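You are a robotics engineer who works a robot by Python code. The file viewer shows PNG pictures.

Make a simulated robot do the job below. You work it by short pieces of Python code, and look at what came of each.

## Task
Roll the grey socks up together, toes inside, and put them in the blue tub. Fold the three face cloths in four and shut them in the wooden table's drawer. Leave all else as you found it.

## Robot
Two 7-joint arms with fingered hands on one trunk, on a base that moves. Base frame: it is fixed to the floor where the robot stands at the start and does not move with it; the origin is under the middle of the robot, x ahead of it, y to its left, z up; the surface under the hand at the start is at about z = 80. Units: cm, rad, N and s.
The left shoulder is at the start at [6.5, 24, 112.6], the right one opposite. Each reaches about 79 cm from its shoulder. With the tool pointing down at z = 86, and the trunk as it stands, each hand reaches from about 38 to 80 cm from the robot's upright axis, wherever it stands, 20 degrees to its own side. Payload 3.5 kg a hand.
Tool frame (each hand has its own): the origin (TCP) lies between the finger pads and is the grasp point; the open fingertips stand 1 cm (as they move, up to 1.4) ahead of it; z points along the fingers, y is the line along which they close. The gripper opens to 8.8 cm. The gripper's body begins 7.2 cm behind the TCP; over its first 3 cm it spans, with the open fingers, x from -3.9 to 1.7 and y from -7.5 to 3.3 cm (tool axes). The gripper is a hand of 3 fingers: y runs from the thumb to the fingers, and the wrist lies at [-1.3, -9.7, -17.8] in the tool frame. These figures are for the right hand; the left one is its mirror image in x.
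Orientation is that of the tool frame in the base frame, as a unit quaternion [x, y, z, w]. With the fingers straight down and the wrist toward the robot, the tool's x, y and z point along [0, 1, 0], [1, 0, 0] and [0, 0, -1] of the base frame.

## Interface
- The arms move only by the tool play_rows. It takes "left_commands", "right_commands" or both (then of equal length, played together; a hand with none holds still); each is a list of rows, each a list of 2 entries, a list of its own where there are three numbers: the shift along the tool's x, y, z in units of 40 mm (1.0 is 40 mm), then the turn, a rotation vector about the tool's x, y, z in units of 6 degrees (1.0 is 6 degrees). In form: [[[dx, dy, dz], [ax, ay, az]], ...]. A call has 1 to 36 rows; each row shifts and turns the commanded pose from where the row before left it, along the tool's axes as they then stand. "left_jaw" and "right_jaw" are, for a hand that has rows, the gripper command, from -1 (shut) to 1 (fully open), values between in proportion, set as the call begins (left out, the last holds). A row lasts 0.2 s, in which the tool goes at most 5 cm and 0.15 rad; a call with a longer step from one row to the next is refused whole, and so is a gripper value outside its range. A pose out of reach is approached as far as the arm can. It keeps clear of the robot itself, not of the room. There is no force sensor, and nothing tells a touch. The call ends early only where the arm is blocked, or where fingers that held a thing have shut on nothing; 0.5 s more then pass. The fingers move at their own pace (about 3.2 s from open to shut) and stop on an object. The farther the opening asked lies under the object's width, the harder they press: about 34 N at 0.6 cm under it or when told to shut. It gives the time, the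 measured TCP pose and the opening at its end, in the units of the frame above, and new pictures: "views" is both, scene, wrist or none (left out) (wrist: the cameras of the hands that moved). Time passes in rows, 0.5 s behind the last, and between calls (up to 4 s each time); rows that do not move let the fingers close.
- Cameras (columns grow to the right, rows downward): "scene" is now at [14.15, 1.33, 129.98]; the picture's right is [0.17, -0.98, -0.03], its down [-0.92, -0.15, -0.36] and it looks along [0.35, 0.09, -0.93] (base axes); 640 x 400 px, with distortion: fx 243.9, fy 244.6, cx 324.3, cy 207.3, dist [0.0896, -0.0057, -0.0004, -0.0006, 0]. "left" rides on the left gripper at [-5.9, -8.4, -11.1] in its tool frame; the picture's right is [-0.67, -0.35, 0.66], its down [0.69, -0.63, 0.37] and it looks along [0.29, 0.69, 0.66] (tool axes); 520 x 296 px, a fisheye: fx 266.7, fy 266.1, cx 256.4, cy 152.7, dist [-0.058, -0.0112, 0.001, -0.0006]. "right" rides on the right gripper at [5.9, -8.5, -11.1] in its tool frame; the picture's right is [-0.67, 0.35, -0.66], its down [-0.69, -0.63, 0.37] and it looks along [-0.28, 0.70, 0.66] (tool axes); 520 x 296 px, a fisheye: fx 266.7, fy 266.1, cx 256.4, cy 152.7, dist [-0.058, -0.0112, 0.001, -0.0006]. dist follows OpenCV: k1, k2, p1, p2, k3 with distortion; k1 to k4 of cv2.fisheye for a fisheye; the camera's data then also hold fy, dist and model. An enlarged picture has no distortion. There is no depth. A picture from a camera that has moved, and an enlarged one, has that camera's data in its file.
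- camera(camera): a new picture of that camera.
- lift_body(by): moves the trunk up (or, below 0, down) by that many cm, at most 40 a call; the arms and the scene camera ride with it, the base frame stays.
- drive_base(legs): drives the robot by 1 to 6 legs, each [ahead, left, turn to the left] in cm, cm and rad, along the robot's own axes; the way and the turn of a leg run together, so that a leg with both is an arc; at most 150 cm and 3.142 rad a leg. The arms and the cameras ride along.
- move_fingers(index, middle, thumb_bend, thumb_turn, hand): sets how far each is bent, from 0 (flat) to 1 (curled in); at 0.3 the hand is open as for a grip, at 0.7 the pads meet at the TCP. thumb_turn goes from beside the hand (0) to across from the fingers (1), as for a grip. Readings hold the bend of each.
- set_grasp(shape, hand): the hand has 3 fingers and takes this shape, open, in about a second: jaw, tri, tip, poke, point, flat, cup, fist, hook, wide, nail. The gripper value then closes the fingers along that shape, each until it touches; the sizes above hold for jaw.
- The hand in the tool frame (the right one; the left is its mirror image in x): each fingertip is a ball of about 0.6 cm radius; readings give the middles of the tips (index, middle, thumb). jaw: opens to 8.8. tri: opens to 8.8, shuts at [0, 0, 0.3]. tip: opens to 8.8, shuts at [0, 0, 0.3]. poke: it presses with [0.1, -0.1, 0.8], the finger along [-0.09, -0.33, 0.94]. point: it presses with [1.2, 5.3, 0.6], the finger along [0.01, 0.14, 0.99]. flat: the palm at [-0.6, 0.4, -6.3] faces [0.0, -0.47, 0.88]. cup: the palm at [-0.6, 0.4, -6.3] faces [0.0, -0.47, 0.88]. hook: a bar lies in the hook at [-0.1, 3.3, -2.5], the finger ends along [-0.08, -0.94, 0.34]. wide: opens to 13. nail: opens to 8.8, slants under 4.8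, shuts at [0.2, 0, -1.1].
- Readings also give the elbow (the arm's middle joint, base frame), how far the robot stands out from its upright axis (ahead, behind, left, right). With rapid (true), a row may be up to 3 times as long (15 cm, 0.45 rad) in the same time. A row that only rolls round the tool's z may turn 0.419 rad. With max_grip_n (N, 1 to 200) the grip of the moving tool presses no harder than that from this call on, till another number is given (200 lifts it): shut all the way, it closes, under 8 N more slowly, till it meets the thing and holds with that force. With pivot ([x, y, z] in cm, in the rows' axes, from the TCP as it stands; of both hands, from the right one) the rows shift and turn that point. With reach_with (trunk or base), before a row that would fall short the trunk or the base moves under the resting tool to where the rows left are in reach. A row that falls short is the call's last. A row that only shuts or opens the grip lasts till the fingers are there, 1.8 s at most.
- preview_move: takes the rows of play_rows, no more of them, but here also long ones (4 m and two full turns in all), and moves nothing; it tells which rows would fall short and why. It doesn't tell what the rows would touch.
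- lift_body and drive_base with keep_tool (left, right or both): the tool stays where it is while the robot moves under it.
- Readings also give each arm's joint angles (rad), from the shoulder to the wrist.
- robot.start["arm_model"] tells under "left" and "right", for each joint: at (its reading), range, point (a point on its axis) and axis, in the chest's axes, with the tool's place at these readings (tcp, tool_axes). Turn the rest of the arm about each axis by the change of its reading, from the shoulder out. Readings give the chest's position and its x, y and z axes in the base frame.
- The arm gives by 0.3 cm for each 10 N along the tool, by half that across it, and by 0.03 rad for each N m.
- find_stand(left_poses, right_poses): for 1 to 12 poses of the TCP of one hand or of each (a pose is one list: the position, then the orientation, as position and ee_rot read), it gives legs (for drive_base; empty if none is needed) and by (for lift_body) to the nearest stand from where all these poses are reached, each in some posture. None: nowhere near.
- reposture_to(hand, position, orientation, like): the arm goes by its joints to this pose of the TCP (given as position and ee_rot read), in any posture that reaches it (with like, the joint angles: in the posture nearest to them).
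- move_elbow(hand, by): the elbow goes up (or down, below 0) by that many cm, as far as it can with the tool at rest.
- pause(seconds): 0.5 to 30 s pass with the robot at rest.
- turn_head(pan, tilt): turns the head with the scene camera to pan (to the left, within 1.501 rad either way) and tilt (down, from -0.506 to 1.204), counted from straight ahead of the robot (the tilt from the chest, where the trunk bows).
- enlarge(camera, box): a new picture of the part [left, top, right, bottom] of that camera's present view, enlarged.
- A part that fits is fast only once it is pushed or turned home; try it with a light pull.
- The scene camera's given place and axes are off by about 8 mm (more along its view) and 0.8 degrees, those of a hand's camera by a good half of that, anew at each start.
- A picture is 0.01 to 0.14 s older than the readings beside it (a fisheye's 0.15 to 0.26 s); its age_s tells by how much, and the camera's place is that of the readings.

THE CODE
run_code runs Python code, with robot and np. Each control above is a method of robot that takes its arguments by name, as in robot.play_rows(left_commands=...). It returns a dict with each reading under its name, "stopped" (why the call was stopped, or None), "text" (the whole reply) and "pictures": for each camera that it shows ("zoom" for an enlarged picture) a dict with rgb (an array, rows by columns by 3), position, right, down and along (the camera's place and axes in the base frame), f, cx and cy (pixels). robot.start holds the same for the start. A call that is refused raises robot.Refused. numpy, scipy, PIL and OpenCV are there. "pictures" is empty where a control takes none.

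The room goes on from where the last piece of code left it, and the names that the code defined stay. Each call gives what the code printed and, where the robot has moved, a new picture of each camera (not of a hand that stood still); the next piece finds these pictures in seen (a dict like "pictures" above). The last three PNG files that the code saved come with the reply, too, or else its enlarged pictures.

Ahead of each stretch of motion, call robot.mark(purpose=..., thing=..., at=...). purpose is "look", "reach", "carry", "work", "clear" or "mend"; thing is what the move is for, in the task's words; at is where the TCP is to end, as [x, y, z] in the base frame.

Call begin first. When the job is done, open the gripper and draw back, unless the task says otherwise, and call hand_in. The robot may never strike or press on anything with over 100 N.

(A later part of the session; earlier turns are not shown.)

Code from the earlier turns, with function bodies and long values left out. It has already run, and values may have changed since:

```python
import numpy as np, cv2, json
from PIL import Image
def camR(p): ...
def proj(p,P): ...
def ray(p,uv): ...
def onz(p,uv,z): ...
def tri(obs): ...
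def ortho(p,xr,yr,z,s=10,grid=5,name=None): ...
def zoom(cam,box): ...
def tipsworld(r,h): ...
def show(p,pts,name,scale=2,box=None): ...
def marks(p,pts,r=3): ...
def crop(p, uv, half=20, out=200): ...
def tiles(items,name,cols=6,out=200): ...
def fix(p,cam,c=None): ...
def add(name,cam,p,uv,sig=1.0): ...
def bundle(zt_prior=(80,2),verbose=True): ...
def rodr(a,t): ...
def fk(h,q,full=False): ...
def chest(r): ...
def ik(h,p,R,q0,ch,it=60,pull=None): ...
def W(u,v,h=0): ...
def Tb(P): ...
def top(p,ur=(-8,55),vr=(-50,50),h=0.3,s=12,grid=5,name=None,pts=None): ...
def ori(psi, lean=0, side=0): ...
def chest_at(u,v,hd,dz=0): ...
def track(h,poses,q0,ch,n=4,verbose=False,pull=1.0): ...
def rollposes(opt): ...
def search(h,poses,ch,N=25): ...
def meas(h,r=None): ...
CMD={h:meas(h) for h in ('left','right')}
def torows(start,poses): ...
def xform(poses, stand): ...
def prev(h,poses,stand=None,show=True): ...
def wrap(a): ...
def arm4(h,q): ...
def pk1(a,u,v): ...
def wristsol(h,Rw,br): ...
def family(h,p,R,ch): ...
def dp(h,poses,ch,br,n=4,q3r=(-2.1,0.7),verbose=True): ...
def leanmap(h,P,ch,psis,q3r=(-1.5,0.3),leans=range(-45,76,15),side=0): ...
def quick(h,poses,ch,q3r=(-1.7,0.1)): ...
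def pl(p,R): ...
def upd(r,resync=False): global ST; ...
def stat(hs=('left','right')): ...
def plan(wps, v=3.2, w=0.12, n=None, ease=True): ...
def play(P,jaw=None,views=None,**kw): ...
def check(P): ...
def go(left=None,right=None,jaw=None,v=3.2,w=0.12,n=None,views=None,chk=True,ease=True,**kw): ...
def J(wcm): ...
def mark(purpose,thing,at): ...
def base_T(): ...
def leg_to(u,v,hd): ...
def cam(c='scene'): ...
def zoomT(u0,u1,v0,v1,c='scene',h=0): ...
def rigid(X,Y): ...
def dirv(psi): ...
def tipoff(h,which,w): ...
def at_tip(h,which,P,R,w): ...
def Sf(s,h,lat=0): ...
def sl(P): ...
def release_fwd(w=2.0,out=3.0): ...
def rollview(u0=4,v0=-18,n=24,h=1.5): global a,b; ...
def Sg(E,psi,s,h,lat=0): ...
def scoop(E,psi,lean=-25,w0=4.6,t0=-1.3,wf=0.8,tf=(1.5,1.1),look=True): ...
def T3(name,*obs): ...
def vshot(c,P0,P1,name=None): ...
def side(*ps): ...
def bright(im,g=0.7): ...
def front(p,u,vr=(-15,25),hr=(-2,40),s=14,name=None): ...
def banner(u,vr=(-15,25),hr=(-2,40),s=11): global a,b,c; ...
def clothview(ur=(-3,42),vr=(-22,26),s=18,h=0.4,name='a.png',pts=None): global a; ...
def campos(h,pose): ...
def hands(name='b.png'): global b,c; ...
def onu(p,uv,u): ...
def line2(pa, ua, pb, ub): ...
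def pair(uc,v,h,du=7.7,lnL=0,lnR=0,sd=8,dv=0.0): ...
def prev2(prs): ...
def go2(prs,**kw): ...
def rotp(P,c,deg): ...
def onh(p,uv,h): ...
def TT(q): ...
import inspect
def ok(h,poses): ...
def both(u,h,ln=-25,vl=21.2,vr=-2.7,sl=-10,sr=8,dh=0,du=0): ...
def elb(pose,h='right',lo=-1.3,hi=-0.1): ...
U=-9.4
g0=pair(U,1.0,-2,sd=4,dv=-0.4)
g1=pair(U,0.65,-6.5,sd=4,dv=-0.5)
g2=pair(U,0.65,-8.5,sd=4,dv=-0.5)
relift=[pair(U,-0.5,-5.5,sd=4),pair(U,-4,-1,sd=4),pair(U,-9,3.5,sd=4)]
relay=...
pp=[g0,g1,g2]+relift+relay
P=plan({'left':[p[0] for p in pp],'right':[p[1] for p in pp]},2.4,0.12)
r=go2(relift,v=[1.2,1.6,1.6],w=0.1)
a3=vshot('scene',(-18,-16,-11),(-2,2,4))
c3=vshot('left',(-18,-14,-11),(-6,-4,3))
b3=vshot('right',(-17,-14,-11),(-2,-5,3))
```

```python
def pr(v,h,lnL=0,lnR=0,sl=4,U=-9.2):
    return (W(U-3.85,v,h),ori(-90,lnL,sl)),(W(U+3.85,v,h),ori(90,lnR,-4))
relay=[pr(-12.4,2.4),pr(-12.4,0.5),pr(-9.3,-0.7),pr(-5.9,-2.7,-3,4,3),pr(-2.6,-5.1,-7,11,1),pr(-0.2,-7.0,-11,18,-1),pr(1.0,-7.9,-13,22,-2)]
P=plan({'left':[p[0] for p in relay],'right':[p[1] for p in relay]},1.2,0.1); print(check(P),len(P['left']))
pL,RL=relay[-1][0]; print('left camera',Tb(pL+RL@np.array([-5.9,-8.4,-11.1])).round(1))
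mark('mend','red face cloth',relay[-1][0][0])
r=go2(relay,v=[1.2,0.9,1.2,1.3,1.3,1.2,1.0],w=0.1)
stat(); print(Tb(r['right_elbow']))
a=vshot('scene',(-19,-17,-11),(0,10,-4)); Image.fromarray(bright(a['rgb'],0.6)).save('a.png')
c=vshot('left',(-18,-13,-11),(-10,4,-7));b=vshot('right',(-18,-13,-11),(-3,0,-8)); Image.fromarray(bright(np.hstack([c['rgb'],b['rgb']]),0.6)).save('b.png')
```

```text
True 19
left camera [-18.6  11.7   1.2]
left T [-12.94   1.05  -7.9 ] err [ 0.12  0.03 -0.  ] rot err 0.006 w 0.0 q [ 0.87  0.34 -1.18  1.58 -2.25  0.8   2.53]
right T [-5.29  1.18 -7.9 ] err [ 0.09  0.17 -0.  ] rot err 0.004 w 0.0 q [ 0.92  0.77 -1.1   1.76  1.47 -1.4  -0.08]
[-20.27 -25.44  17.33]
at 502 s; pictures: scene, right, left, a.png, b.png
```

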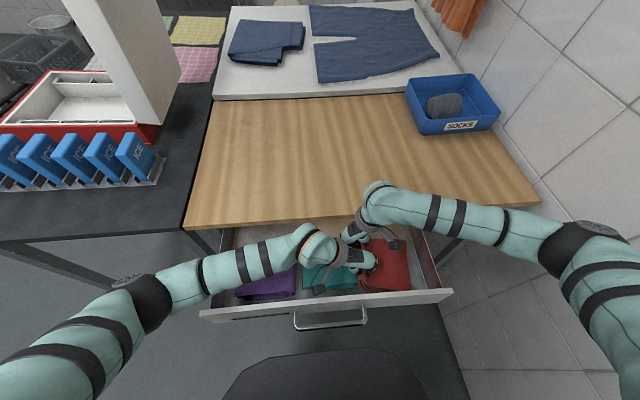

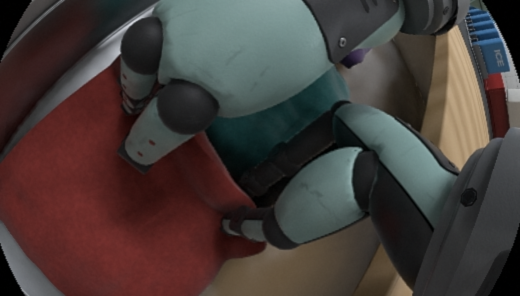

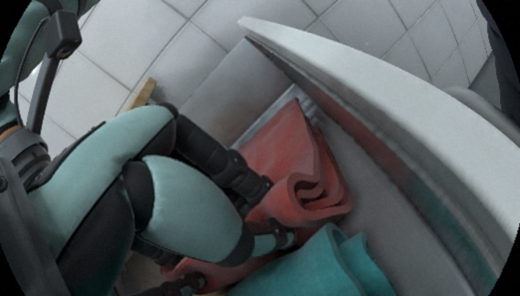

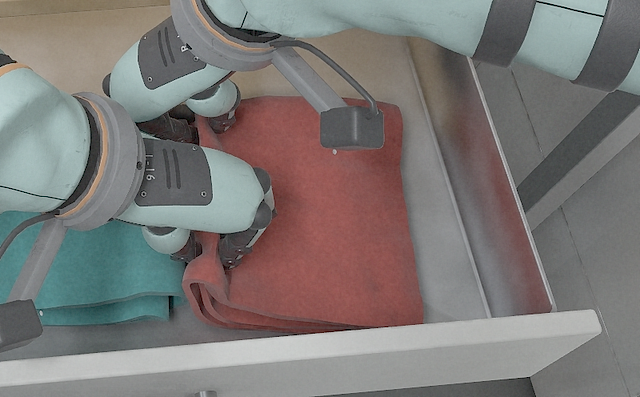

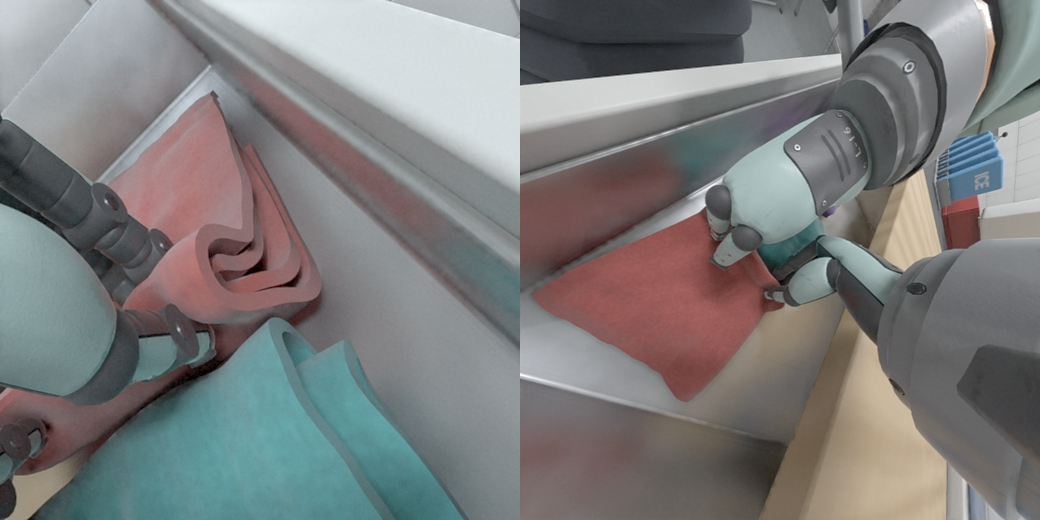

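```python
roll=[pr(2.6,-7.2,-16,28,-2),pr(4.4,-6.9,-19,34,-3)]
pL,RL=roll[-1][0]; print('left camera',Tb(pL+RL@np.array([-5.9,-8.4,-11.1])).round(1))
mark('mend','red face cloth',roll[-1][0][0])
r=go2(roll,v=0.9,w=0.08)
stat()
def look():
    global a,b,c
    a=vshot('scene',(-19,-15,-11),(-6,10,-6)); Image.fromarray(bright(a['rgb'],0.6)).save('a.png')
    c=vshot('left',(-18,-12,-11),(-12,6,-7));b=vshot('right',(-18,-13,-11),(-3,0,-8)); Image.fromarray(bright(np.hstack([c['rgb'],b['rgb']]),0.6)).save('b.png')
look()
```

```text
left camera [-18.5  16.    1.2]
left T [-12.94   4.56  -6.85] err [0.14 0.14 0.05] rot err 0.003 w 0.0 q [ 0.79  0.46 -1.13  1.68 -2.07  0.74  2.38]
right T [-5.29  4.59 -6.87] err [0.09 0.18 0.03] rot err 0.004 w 0.0 q [ 1.09  0.6  -1.23  1.68  1.5  -1.65  0.21]
at 504 s; pictures: scene, right, left, a.png, b.png
```

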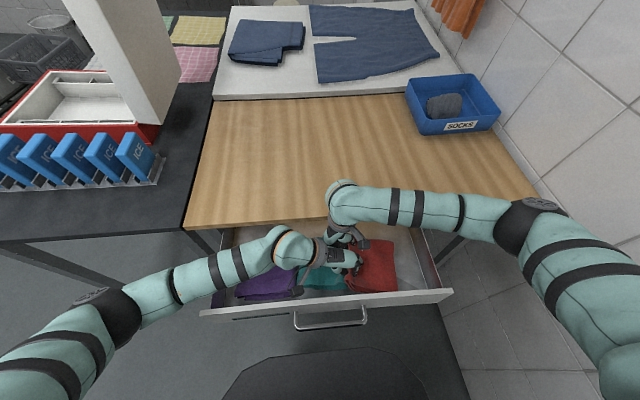

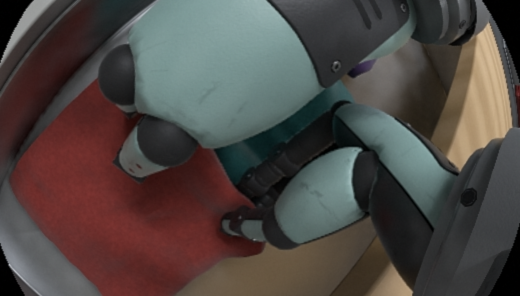

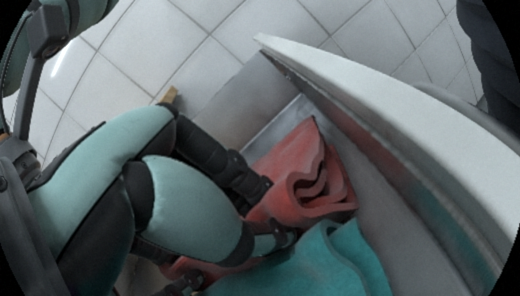

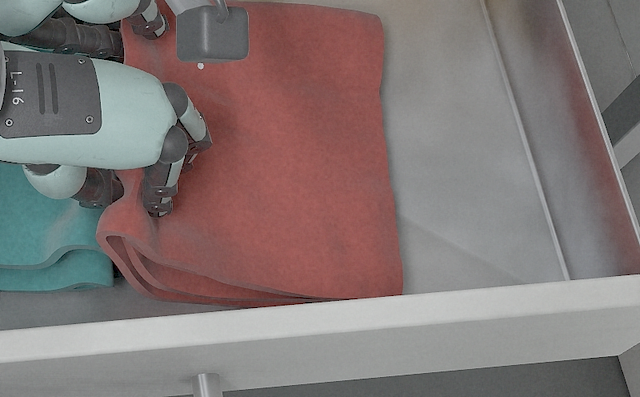

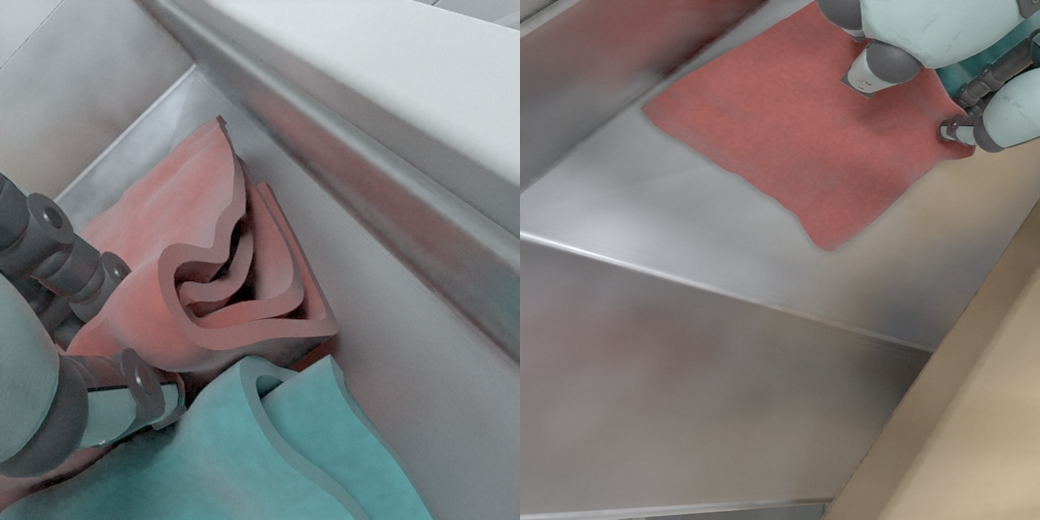

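```python
print('top end',np.ravel(onh(c,(220,118),-10.2)).round(1),np.ravel(onh(a,(403,293),-10.2)).round(1),np.ravel(onh(b,(122,107),-10.2)).round(1),np.ravel(onh(b,(308,250),-10.2)).round(1))
print('2nd end',np.ravel(onh(c,(238,155),-10.5)).round(1))
print('bottom end',np.ravel(onh(c,(265,183),-10.9)).round(1),'foot',np.ravel(onh(c,(337,332),-10.9)).round(1),np.ravel(onh(a,(160,300),-10.9)).round(1))
print('green spine',np.ravel(onh(a,(112,262),-9.5)).round(1))
a=vshot('scene',(-20,-17,-11),(1,38,-4)); Image.fromarray(bright(top(a,ur=(-24,4),vr=(-20,40),s=16,h=-10.5),0.8)).save('a.png')
```

```text
top end [-17.5  -6.6 -10.2] [-16.7  -6.8 -10.2] [-17.6  -6.2 -10.2] [ -4.3  -8.8 -10.2]
2nd end [-17.1  -4.1 -10.5]
bottom end [-17.2  -2.3 -10.9] foot [-16.3   4.4 -10.9] [-16.    3.8 -10.9]
green spine [-14.6   5.8  -9.5]
at 504 s; pictures: a.png
```

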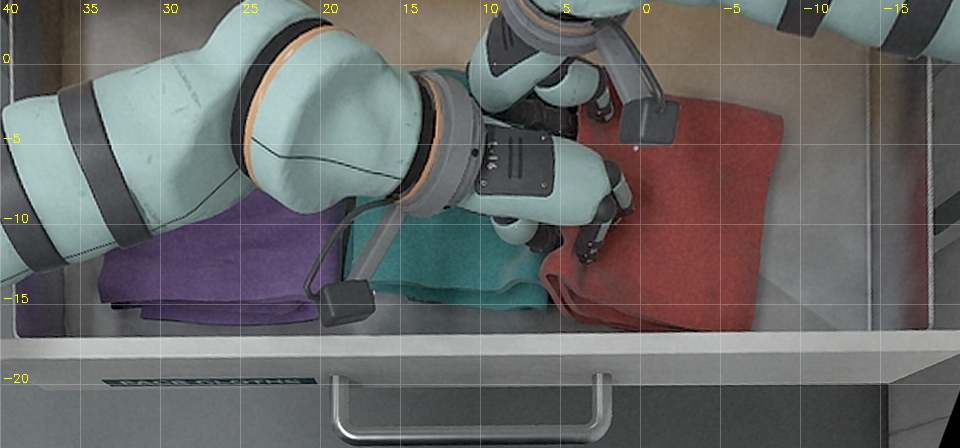

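```python
def pr2(v,h,lnL=0,lnR=0,sl=4,uL=-12.4,uR=-4.95):
    return (W(uL,v,h),ori(-90,lnL,sl)),(W(uR,v,h),ori(90,lnR,-4))
hang=[pr(2,-3.5,-14,24,-1),pr(-3.5,1.0,-6,10,2),pr2(-9,2.4,0,0,3),pr2(-12,2.2,0,0,2)]
relay=[pr2(-12,0.3,0,0,2),pr2(-9.3,-0.9,-3,4,0),pr2(-6.5,-3.1,-9,12,-3),pr2(-4.1,-5.9,-16,21,-6),pr2(-2.2,-9.1,-21,29,-8)]
pp=hang+relay
P=plan({'left':[p[0] for p in pp],'right':[p[1] for p in pp]},1.4,0.1); print(check(P),len(P['left']))
for p in relay[-2:]:
    pL,RL=p[0]; print('left camera',Tb(pL+RL@np.array([-5.9,-8.4,-11.1])).round(1))
mark('mend','red face cloth',hang[-1][0][0])
r=go2(hang,v=1.6,w=0.1)
stat(); print(Tb(r['right_elbow']))
a3=vshot('scene',(-18,-16,-11),(-2,22,2)); Image.fromarray(bright(a3['rgb'],0.6)).save('a.png')
c3=vshot('left',(-18,-15,-11),(-6,-6,3)); Image.fromarray(bright(c3['rgb'],0.6)).save('b.png')
```

```text
True 27
left camera [-17.4   7.    3. ]
left camera [-17.2   9.6  -1. ]
left T [-12.34 -11.99   2.17] err [ 0.06 -0.   -0.03] rot err 0.004 w 0.0 q [ 1.36 -0.05 -1.23  1.28 -2.36  1.1   2.8 ]
right T [ -4.89 -11.83   2.17] err [ 0.09  0.16 -0.03] rot err 0.006 w 0.0 q [ 0.64  1.24 -0.65  1.85  2.13 -1.25 -0.75]
[-29.49 -36.41  23.82]
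at 508 s; pictures: scene, right, left, a.png, b.png
```

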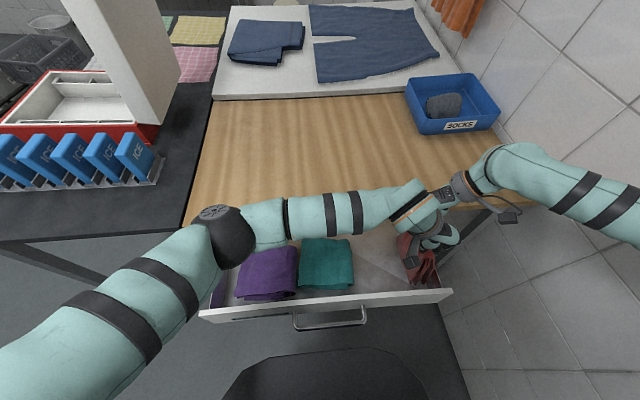

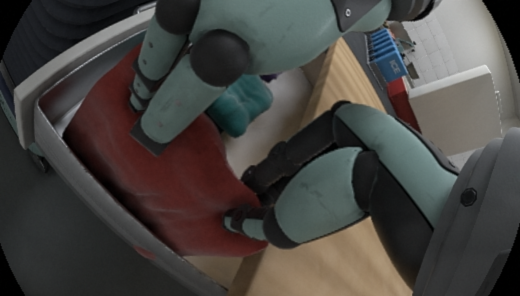

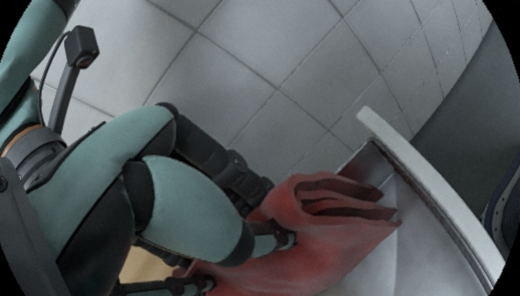

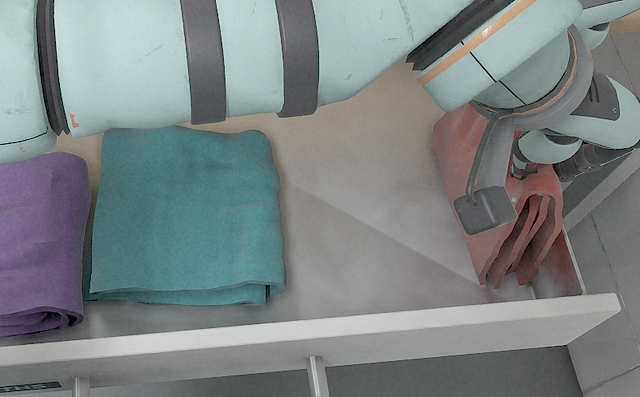

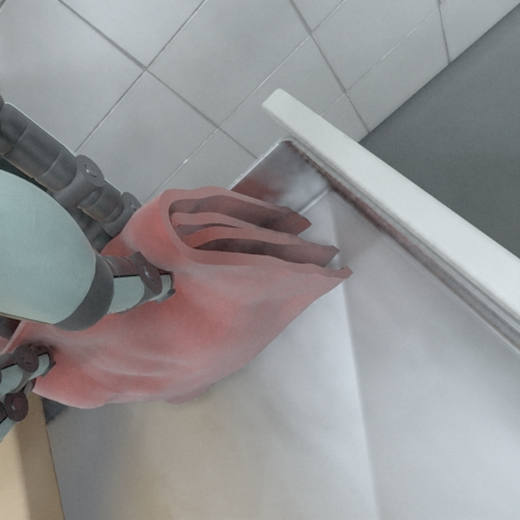

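```python
relay[-1]=pr2(-2.0,-9.1,-20,31,-9)
mark('mend','red face cloth',relay[-1][0][0])
r=go2(relay,v=[0.9,1.2,1.3,1.3,1.0],w=0.1)
stat(); look()
c=vshot('left',(-18,-14,-11),(-12,2,-7)); Image.fromarray(bright(np.hstack([c['rgb'],b['rgb']]),0.6)).save('b.png')
```

```text
left T [-12.29  -1.96  -8.95] err [0.11 0.03 0.15] rot err 0.006 w 0.0 q [ 0.87  0.24 -1.15  1.36 -1.88  0.71  2.26]
right T [-4.92 -1.8  -9.01] err [0.07 0.2  0.09] rot err 0.004 w 0.0 q [ 0.94  0.75 -1.13  1.72  1.45 -1.53 -0.01]
at 511 s; pictures: scene, right, left, a.png, b.png
```

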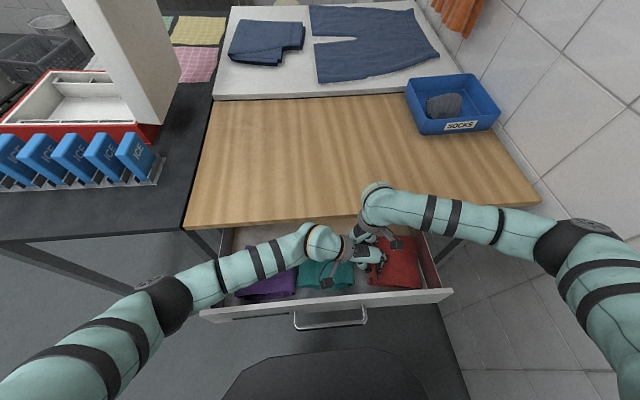

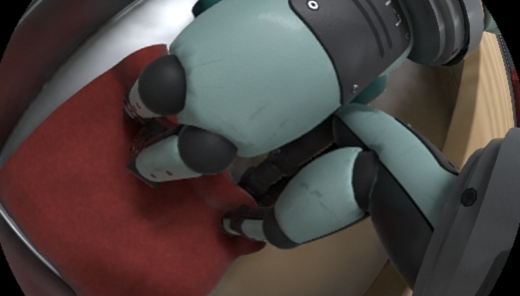

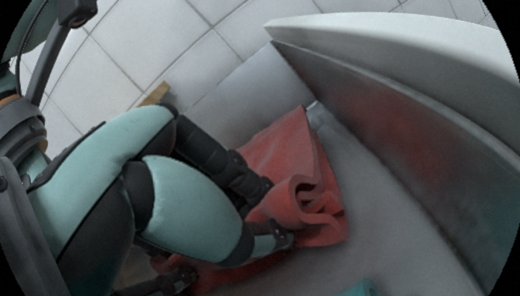

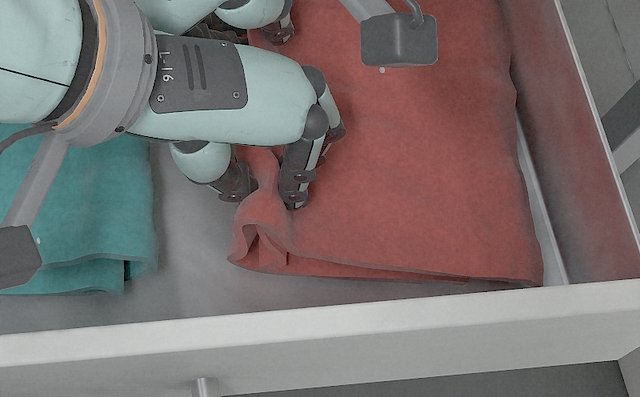

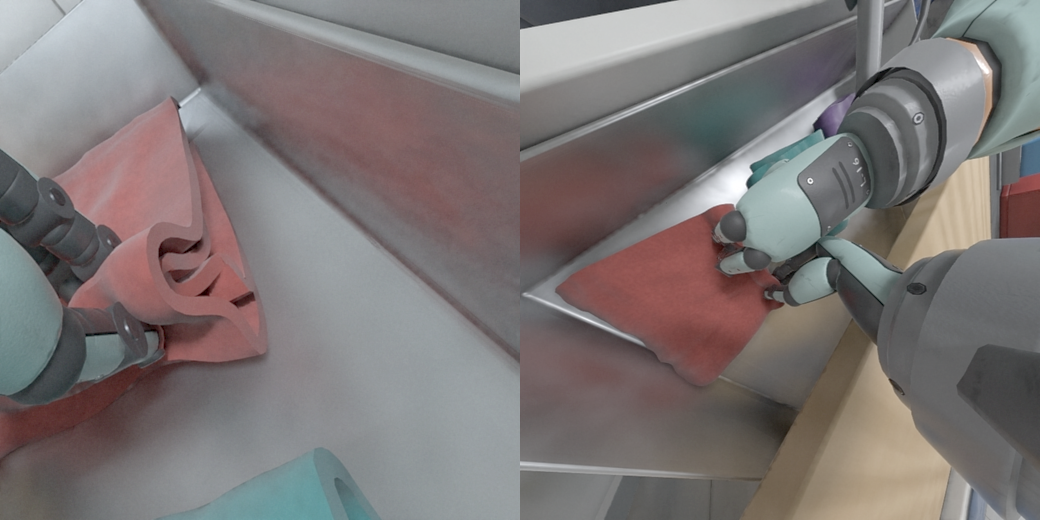

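```python
r=go2([pr2(0.5,-9.0,-20,33,-9)],v=0.8)
stat(); look()
c=vshot('left',(-18,-14,-11),(-12,3,-7)); Image.fromarray(bright(np.hstack([c['rgb'],b['rgb']]),0.6)).save('b.png')
```

```text
left T [-12.26   0.58  -8.93] err [0.15 0.06 0.07] rot err 0.005 w 0.0 q [ 0.84  0.31 -1.15  1.44 -1.86  0.72  2.24]
right T [-4.89  0.69 -9.02] err [ 0.09  0.18 -0.02] rot err 0.004 w 0.0 q [ 0.98  0.68 -1.17  1.68  1.44 -1.59  0.07]
at 512 s; pictures: scene, right, left, a.png, b.png
```

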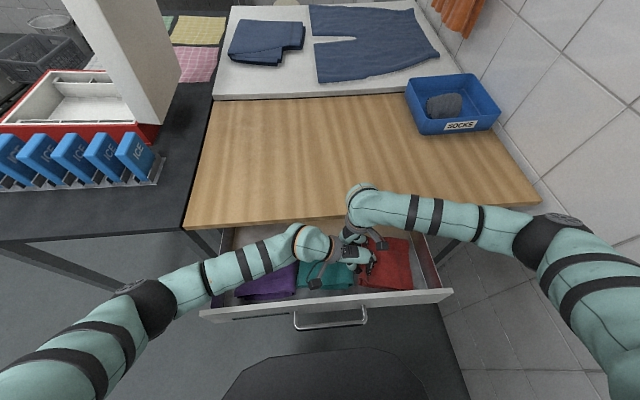

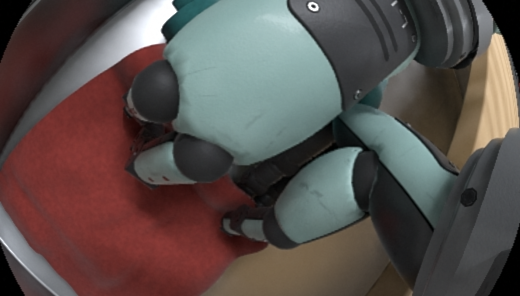

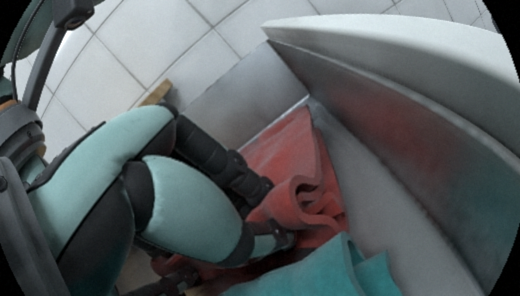

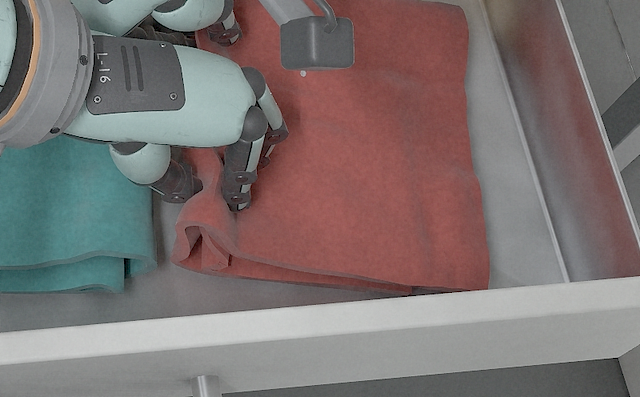

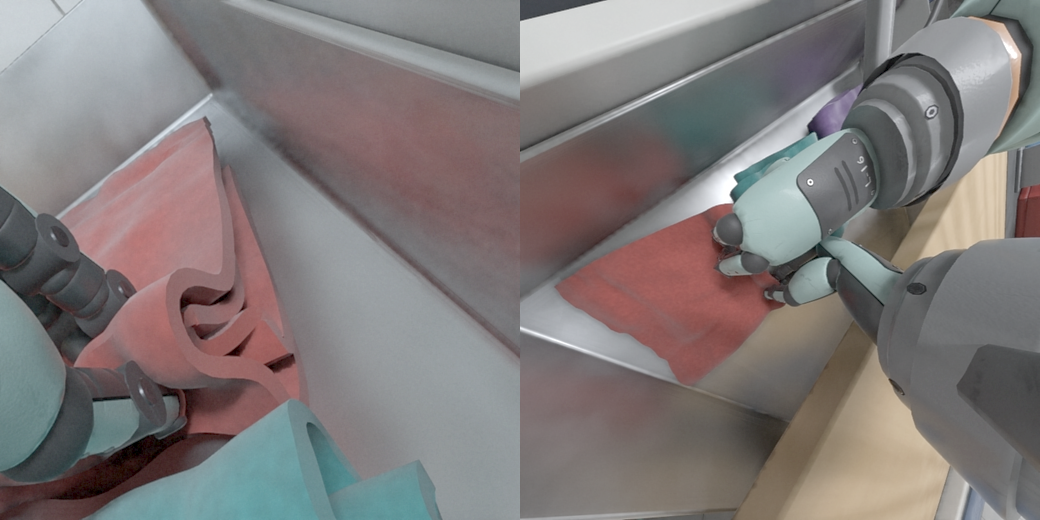

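```python
mark('mend','red face cloth',W(-12.4,1.8,-8.9))
r=go2([pr2(-2.7,-9.0,-20,33,-9)],v=0.9)
r=go2([pr2(-2.3,-7.9,-24,36,-9),pr2(-1.2,-6.9,-28,40,-9)],v=0.7,w=0.06)
stat(); look()
c=vshot('left',(-18,-14,-11),(-12,3,-6)); Image.fromarray(bright(np.hstack([c['rgb'],b['rgb']]),0.6)).save('b.png')
pL,RL=CMD['left']; print('left camera',Tb(pL+RL@np.array([-5.9,-8.4,-11.1])).round(1))
```

```text
left T [-12.28  -1.08  -6.88] err [0.14 0.1  0.02] rot err 0.003 w 0.0 q [ 0.78  0.29 -1.07  1.44 -1.75  0.68  2.11]
right T [-4.87 -1.05 -6.92] err [ 0.1   0.14 -0.02] rot err 0.004 w 0.0 q [ 1.06  0.69 -1.23  1.72  1.52 -1.74  0.2 ]
left camera [-17.3  11.4  -0.2]
at 515 s; pictures: scene, right, left, a.png, b.png
```

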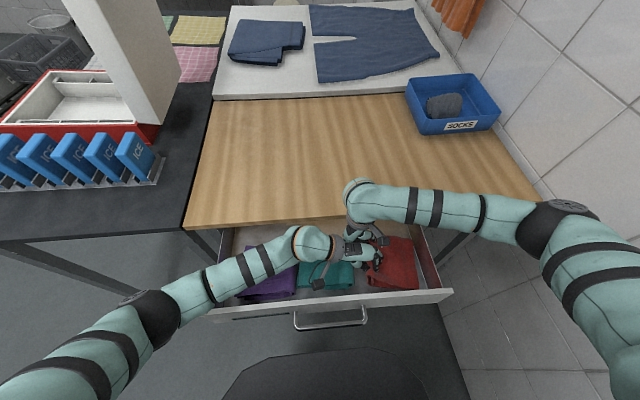

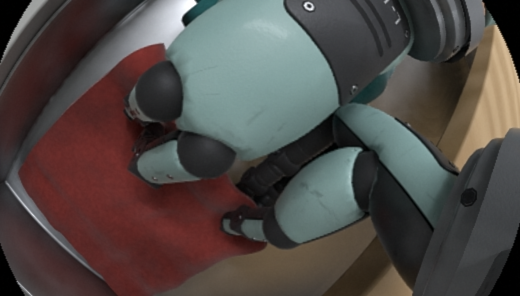

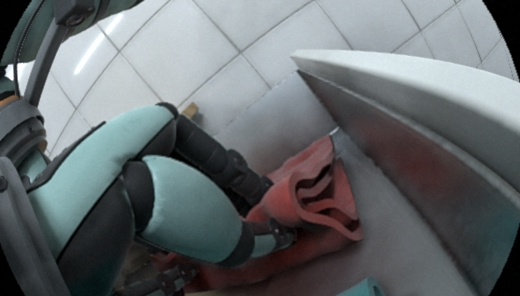

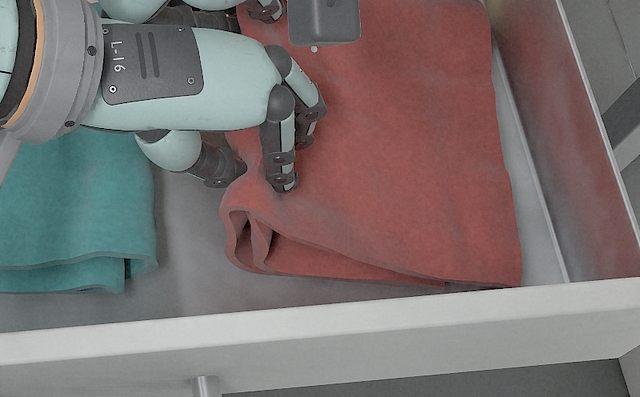

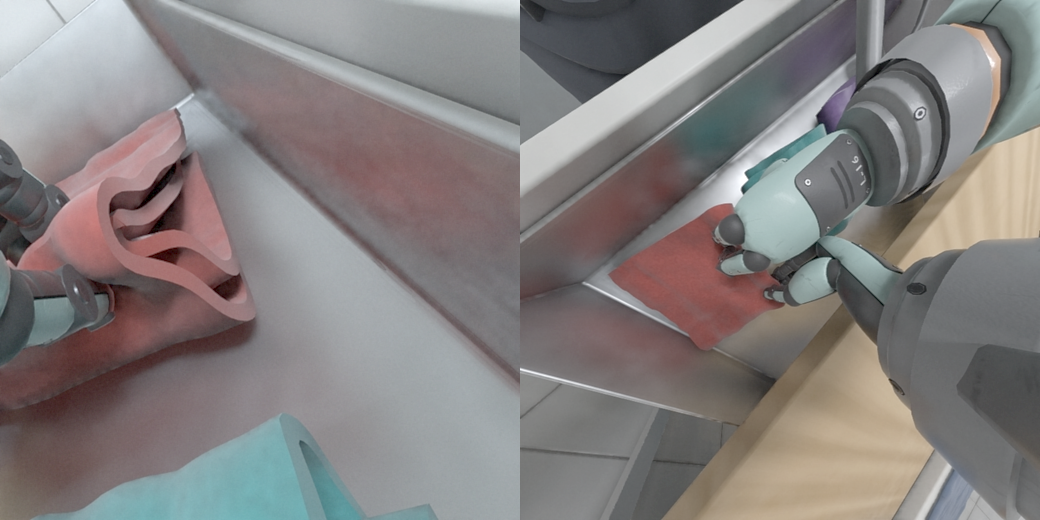

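```python
hang=[pr2(-2.5,-3,-18,26,-5),pr2(-3,1.5,-6,10,0),pr2(1,5,0,0,3),pr2(8,5.2,0,0,4)]
relay=[pr2(8.6,3.0,0,0,4),pr2(5.6,1.2,2,-2,4),pr2(2.0,-1.6,10,-8,4),pr2(-1.2,-4.8,19,-15,4),pr2(-3.6,-7.4,26,-20,4),pr2(-5.9,-8.9,29,-22,4)]
rel=[pr2(-6.8,-8.7,29,-22,4),pr2(-7.8,-6.7,26,-20,4),pr2(-8.2,-2,15,-14,4)]
pp=hang+relay+rel
P=plan({'left':[p[0] for p in pp],'right':[p[1] for p in pp]},1.4,0.1); print(check(P),len(P['left']))
ch=chest(r)
for p in relay[-1:]+rel: print(elb(p[1]),Tb(p[1][0]+p[1][1]@np.array([5.9,-8.5,-11.1])).round(1))
```

```text
PREVIEW ["left hand would fall short: row 16, 17 (row 16: the arm would meet the robot's body; short by 0.4 cm and 0.0 rad; the last pose is in reach with the trunk moved by -15.0 cm; with reach_with the robot looks for a place from which the rows are in reach)"]
False 37
[(-1.2, 0.07, -32.8, 20), (-0.8, 0.39, -31.8, 16), (-0.4, 0.65, -28.3, 10)] [-11.3 -17.9  -2.2]
[(-1.2, 0.04, -33.1, 21), (-0.8, 0.36, -32.2, 16), (-0.4, 0.62, -28.8, 11)] [-11.3 -18.8  -2. ]
[(-1.2, 0.09, -34.2, 22), (-0.8, 0.38, -33.4, 18), (-0.4, 0.63, -30.3, 12)] [-11.4 -19.6   0.4]
[(-1.2, 0.28, -35.6, 26), (-0.8, 0.51, -35.2, 21), (-0.4, 0.7, -32.4, 15)] [-11.4 -19.1   6.3]
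at 515 s; pictures: scene
```

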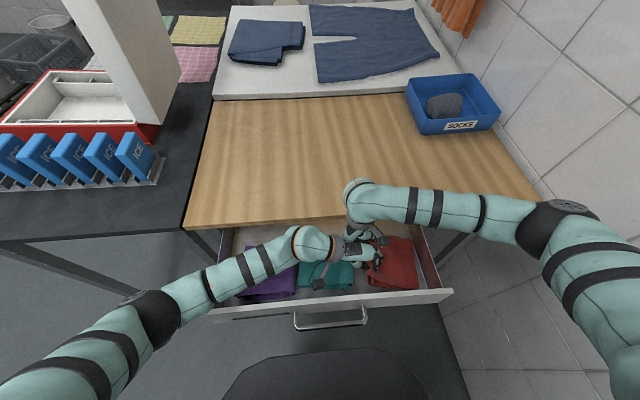

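```python
for lnE,uL in ((26,-12.4),(23,-12.4),(20,-12.4),(25,-12.0)):
    k=dict(uL=uL,uR=uL+7.45)
    relay=[pr2(8.6,3.0,0,0,4,**k),pr2(5.6,1.2,2,-2,4,**k),pr2(2.0,-1.6,10,-8,4,**k),pr2(-1.2,-4.8,lnE-6,-15,4,**k),pr2(-3.6,-7.4,lnE,-20,4,**k),pr2(-5.9,-8.9,lnE,-22,4,**k)]
    rel=[pr2(-6.8,-8.7,lnE-2,-22,4,**k),pr2(-7.8,-6.7,lnE-6,-20,4,**k),pr2(-8.2,-2,10,-14,4,**k)]
    pp=hang+relay+rel
    P=plan({'left':[p[0] for p in pp],'right':[p[1] for p in pp]},1.4,0.1); print(lnE,uL,check(P),len(P['left']))
```

```text
26 -12.4 True 37
23 -12.4 True 37
20 -12.4 True 37
25 -12.0 True 37
at 515 s; pictures: scene
```

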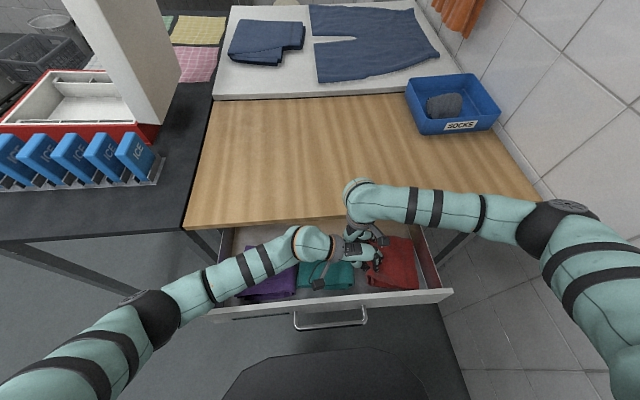

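```python
lnE=25
relay=[pr2(8.4,3.0,0,0,4),pr2(5.4,1.2,2,-2,4),pr2(1.9,-1.6,10,-8,4),pr2(-1.2,-4.6,lnE-6,-15,4),pr2(-3.6,-7.2,lnE,-20,4),pr2(-5.9,-8.8,lnE,-22,4)]
mark('mend','red face cloth',relay[-1][0][0])
r=go2(hang,v=1.8,w=0.11)
r=go2(relay,v=[0.9,1.3,1.4,1.4,1.2,1.0],w=0.1)
stat(); print(Tb(r['right_elbow']),Tb(r['left_elbow']))
a=vshot('scene',(-19,-15,-11),(-6,14,-6)); Image.fromarray(bright(a['rgb'],0.6)).save('a.png')
c=vshot('left',(-18,-10,-11),(-12,8,-7));b=vshot('right',(-17,-10,-11),(-3,8,-7)); Image.fromarray(bright(np.hstack([c['rgb'],b['rgb']]),0.6)).save('b.png')
```

```text
left T [-12.32  -5.96  -8.83] err [ 0.07 -0.07 -0.03] rot err 0.005 w 0.0 q [ 1.38 -0.21 -1.48  0.94 -2.35  1.28  2.7 ]
right T [-4.94 -5.86 -8.83] err [ 0.02  0.03 -0.03] rot err 0.004 w 0.0 q [ 0.46  0.82 -0.55  1.45  2.3  -1.27 -1.27]
[-31.06 -30.08  12.32] [-18.02  22.29  20.32]
at 523 s; pictures: scene, right, left, a.png, b.png
```

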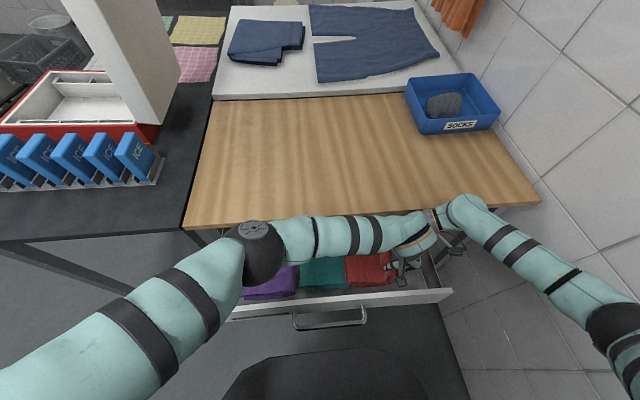

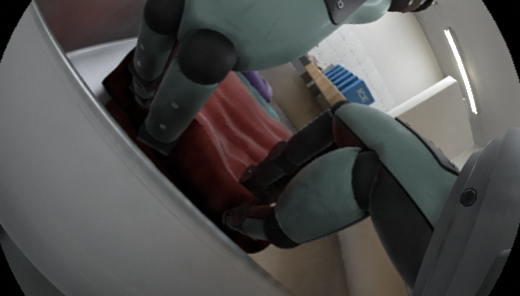

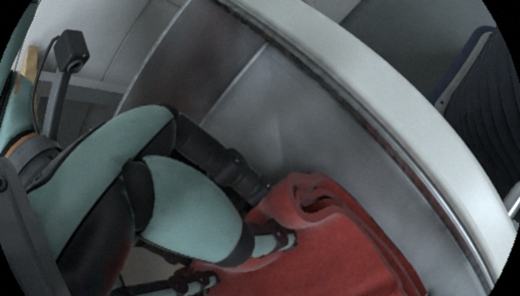

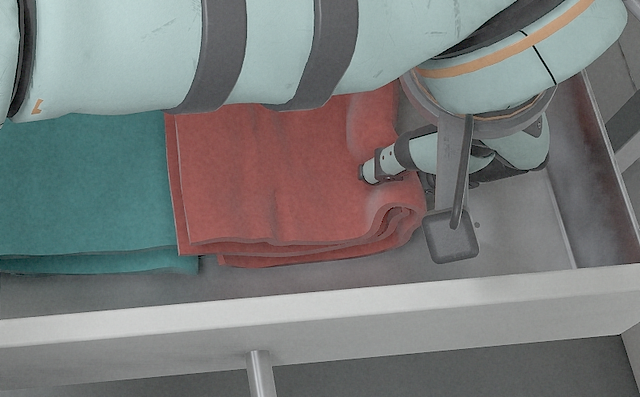

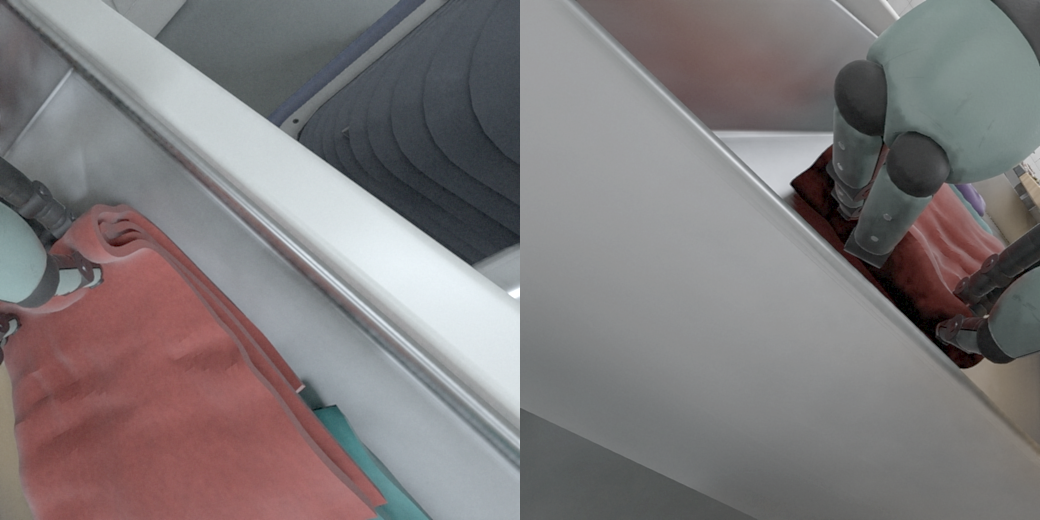

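```python
mark('clear','red face cloth',W(-12.4,-8,0))
r=go2([pr2(-7.0,-8.7,22,-19,4)],n=3)
r=go2([pr2(-7.7,-8.3,17,-15,4)],n=4,jaw={'left':J(2.0),'right':J(2.0)})
r=go2([pr2(-8.9,-7.2,11,-10,4),pr2(-9.8,-5.2,8,-8,4),pr2(-9,-1,4,-4,4),((W(-12,4,6),ori(-78,-12,0)),(W(-4.5,-7,6),ori(72,-5,0)))],v=[0.9,1.2,2,3],w=0.11)
stat(); print(Tb(r['right_elbow']))
a=vshot('scene',(-19,-15,-11),(0,14,-6)); Image.fromarray(bright(a['rgb'],0.6)).save('a.png')
c=vshot('left',(-18,-11,-11),(-1,8,-7));b=vshot('right',(-18,-11,-11),(-1,8,-7)); Image.fromarray(bright(np.hstack([c['rgb'],b['rgb']]),0.6)).save('b.png')
```

```text
left T [-11.95   4.01   6.  ] err [ 0.05  0.   -0.  ] rot err 0.005 w 2.24 q [ 0.91  0.43 -0.95  2.03 -2.66  1.27  2.9 ]
right T [-4.47 -6.91  5.94] err [ 0.05  0.08 -0.06] rot err 0.004 w 1.94 q [ 0.66  1.23 -0.61  2.    1.94 -1.09 -0.3 ]
[-29.11 -36.24  23.82]
at 528 s; pictures: scene, right, left, a.png, b.png
```

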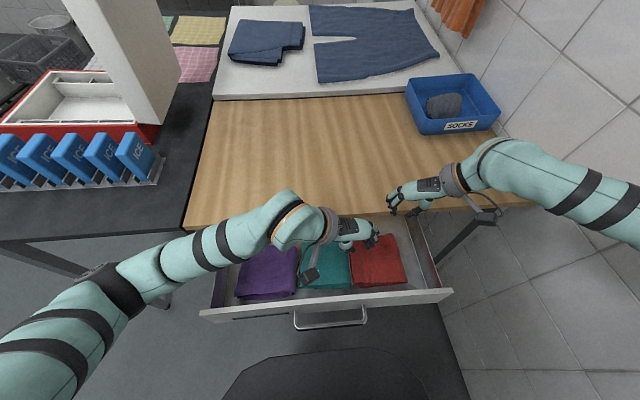

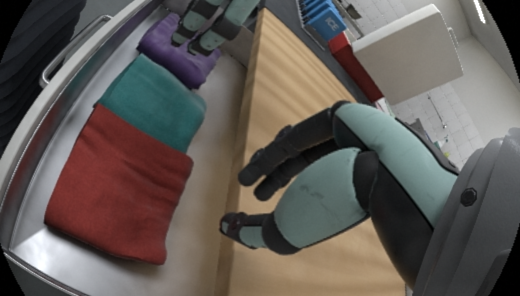

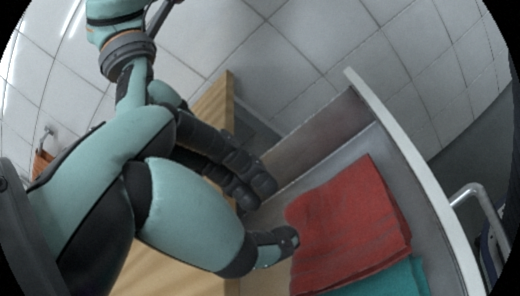

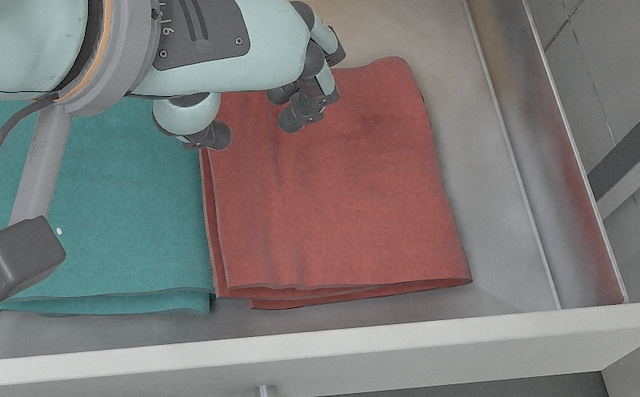

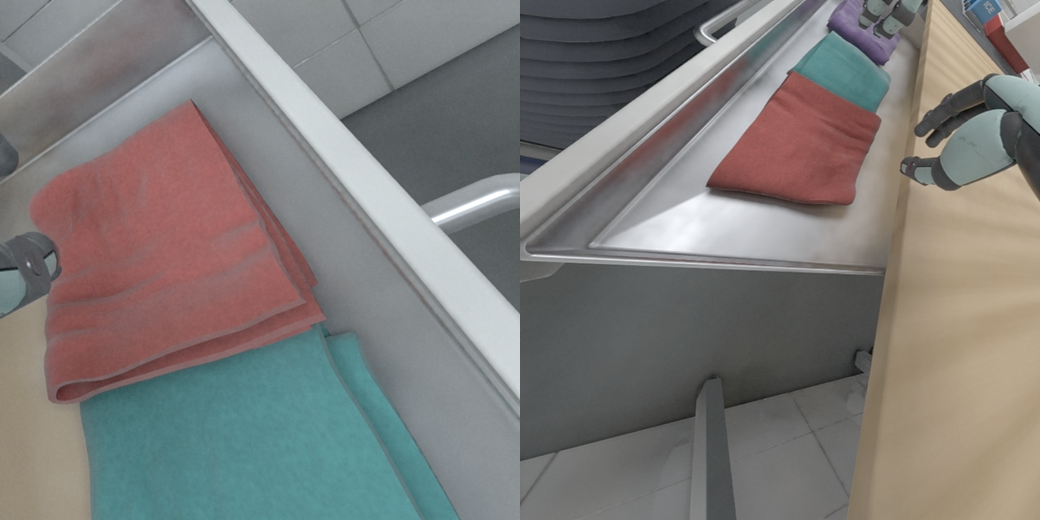

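```python
a=vshot('scene',(-27,-2,-10),(-17,22,-3)); Image.fromarray(bright(top(a,ur=(-30,-14),vr=(-4,24),s=28,h=-8.3,grid=2),0.8)).save('a.png')
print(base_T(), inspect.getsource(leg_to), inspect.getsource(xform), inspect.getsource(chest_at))
for ub in (-64,-66,-68):
    ch2=chest_at(ub,13.4,0) if len(inspect.signature(chest_at).parameters)>=3 else None
    for psi,ln in ((18,-72),(25,-62),(30,-60)):
        poses=[(W(u,7,-8.5),ori(psi,ln)) for u in (-27.5,-23.4,-10,0.8)]
        try: print(ub,psi,ln,np.round(quick('right',poses,ch2)[-1],2))
        except Exception as e: print(e); break
```

```text
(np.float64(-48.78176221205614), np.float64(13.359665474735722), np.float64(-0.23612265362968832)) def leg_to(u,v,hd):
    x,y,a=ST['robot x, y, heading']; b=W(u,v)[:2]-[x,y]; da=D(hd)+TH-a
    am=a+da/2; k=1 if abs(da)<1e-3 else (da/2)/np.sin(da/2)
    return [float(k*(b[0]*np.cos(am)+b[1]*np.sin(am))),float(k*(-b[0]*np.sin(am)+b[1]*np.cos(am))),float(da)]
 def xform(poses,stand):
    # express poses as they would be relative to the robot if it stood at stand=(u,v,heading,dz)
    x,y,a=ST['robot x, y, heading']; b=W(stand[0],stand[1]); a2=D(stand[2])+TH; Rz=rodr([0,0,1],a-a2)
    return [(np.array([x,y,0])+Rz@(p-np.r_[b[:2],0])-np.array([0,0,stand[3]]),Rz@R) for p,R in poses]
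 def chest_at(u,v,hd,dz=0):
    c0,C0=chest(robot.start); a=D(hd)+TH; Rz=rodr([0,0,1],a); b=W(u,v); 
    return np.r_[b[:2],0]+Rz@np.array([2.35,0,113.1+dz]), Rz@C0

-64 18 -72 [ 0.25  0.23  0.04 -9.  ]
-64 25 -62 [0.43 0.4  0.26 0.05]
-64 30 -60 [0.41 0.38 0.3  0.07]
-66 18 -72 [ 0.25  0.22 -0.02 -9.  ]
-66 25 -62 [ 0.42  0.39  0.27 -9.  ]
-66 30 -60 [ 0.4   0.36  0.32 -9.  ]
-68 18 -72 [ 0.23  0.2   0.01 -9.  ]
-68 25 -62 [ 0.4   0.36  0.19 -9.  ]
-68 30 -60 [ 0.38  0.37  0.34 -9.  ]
at 528 s; pictures: a.png
```

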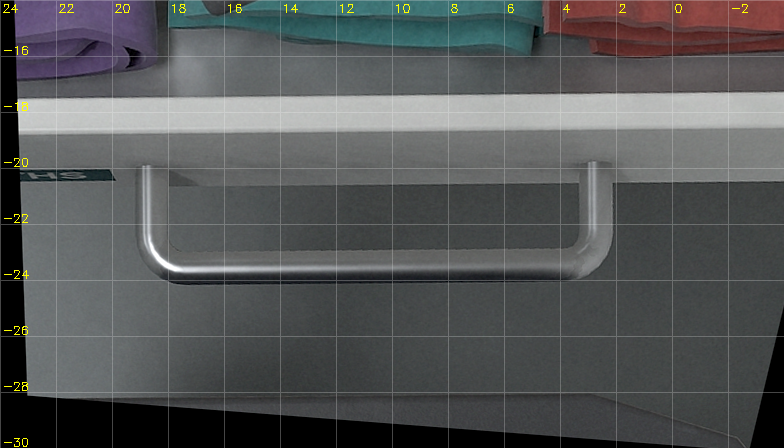

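```python
for ub in (-58,-60,-62):
    ch2=chest_at(ub,13.4,0)
    for vv,psi,ln in ((-1.5,15,-60),(-1.5,25,-58),(-1.5,5,-62)):
        poses=[(W(-23,vv,0),ori(psi+15,-40))]+[(W(u,vv,-9.3),ori(psi,ln)) for u in (-22.5,-10,2.8)]
        print(ub,vv,psi,ln,np.round(quick('right',poses,ch2)[-1],2), [Tb(s[-1][2]).round(0).tolist() for s in family('right',*poses[1],ch2)[::4] if s and -1<s[-1][0][2]<0])
# panel's lower edge
c=vshot('scene',(-22,-18,-14),(-18,0,-2)); Image.fromarray(bright(front(c,-20,vr=(-20,5),hr=(-18,0),s=25),0.9)).save('a.png')
print(robot.start.get('trunk travel left (down, up)'), r['trunk travel left (down, up)'])
```

```text
-58 -1.5 15 -60 [0.2  0.37 0.34 0.1 ] [[-65.0, -16.0, 6.0]]
-58 -1.5 25 -58 [0.25 0.31 0.41 0.2 ] [[-64.0, -20.0, 6.0]]
-58 -1.5 5 -62 [0.18 0.43 0.45 0.26] [[-66.0, -13.0, 5.0]]
-60 -1.5 15 -60 [0.24 0.38 0.32 0.03] [[-65.0, -17.0, 5.0]]
-60 -1.5 25 -58 [0.29 0.33 0.43 0.16] [[-64.0, -20.0, 5.0]]
-60 -1.5 5 -62 [0.21 0.44 0.44 0.19] [[-66.0, -13.0, 5.0]]
-62 -1.5 15 -60 [0.28 0.38 0.3  0.01] [[-66.0, -17.0, 4.0]]
-62 -1.5 25 -58 [0.33 0.34 0.42 0.18] [[-64.0, -20.0, 5.0]]
-62 -1.5 5 -62 [0.25 0.45 0.42 0.11] [[-66.0, -13.0, 4.0]]
[-20.9, 24.6] [-20.8, 24.7]
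at 528 s; pictures: a.png
```

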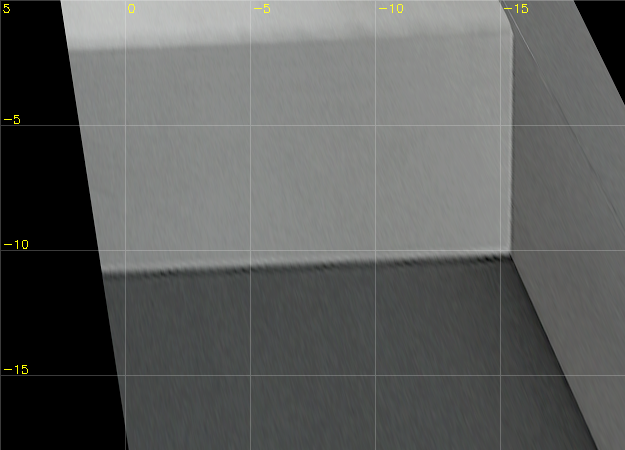

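```python
mark('reach','drawer',W(-23,-2,-9.5))
leg=leg_to(-61,13.4,0); print(leg)
r=robot.drive_base(legs=[[leg[0],0,0]]); upd(r,True); print(r['stopped'],base_T()); stat()
Rp=ori(18,-62)
Rw=[(W(-23,-5,3),ori(48,-28)),(W(-25,-3,-4),ori(28,-52)),(W(-23.3,-2,-9.4),Rp)]
Lw=[(W(-24,14,9),ori(-70,-18,0)),(W(-24,22,11),ori(-60,-24,0)),(W(-24,27,12),ori(-55,-28,0))]
print(ok('right',Rw+[(W(-10,-2,-9.5),Rp),(W(2.8,-2,-9.6),Rp)])[:400]); print(ok('left',Lw)[:400])
a=vshot('scene',(-27,-16,-10),(-1,36,-3)); Image.fromarray(bright(top(a,ur=(-30,2),vr=(-20,40),s=16,h=-9.5),0.8)).save('a.png')
```

```text
[-12.218303607119248, 0.015158069902270841, 0.004121117744384201]
None (np.float64(-61.13029985605843), np.float64(14.08058020940157), np.float64(-0.0069395355773588215))
left T [-24.3    4.1    5.95] err [0. 0. 0.] rot err 0.000 w 2.24 q [ 0.92  0.43 -0.95  2.03 -2.66  1.27  2.9 ]
right T [-16.76  -6.82   5.93] err [0. 0. 0.] rot err 0.000 w 1.94 q [ 0.66  1.22 -0.61  2.    1.94 -1.09 -0.3 ]
every row is in reach
right fingertips at the last pose, as now bent (base frame): [[34.6, -1.4, 71.9], [34.7, -2.8, 71.9], [33.1, -2.1, 69.1]]
every row is in reach
left fingertips at the last pose, as now bent (base frame): [[12.2, 29.3, 92.7], [13.4, 29.9, 92.7], [11.4, 32.2, 91.2]]
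at 530 s; pictures: scene, right, left, a.png
```

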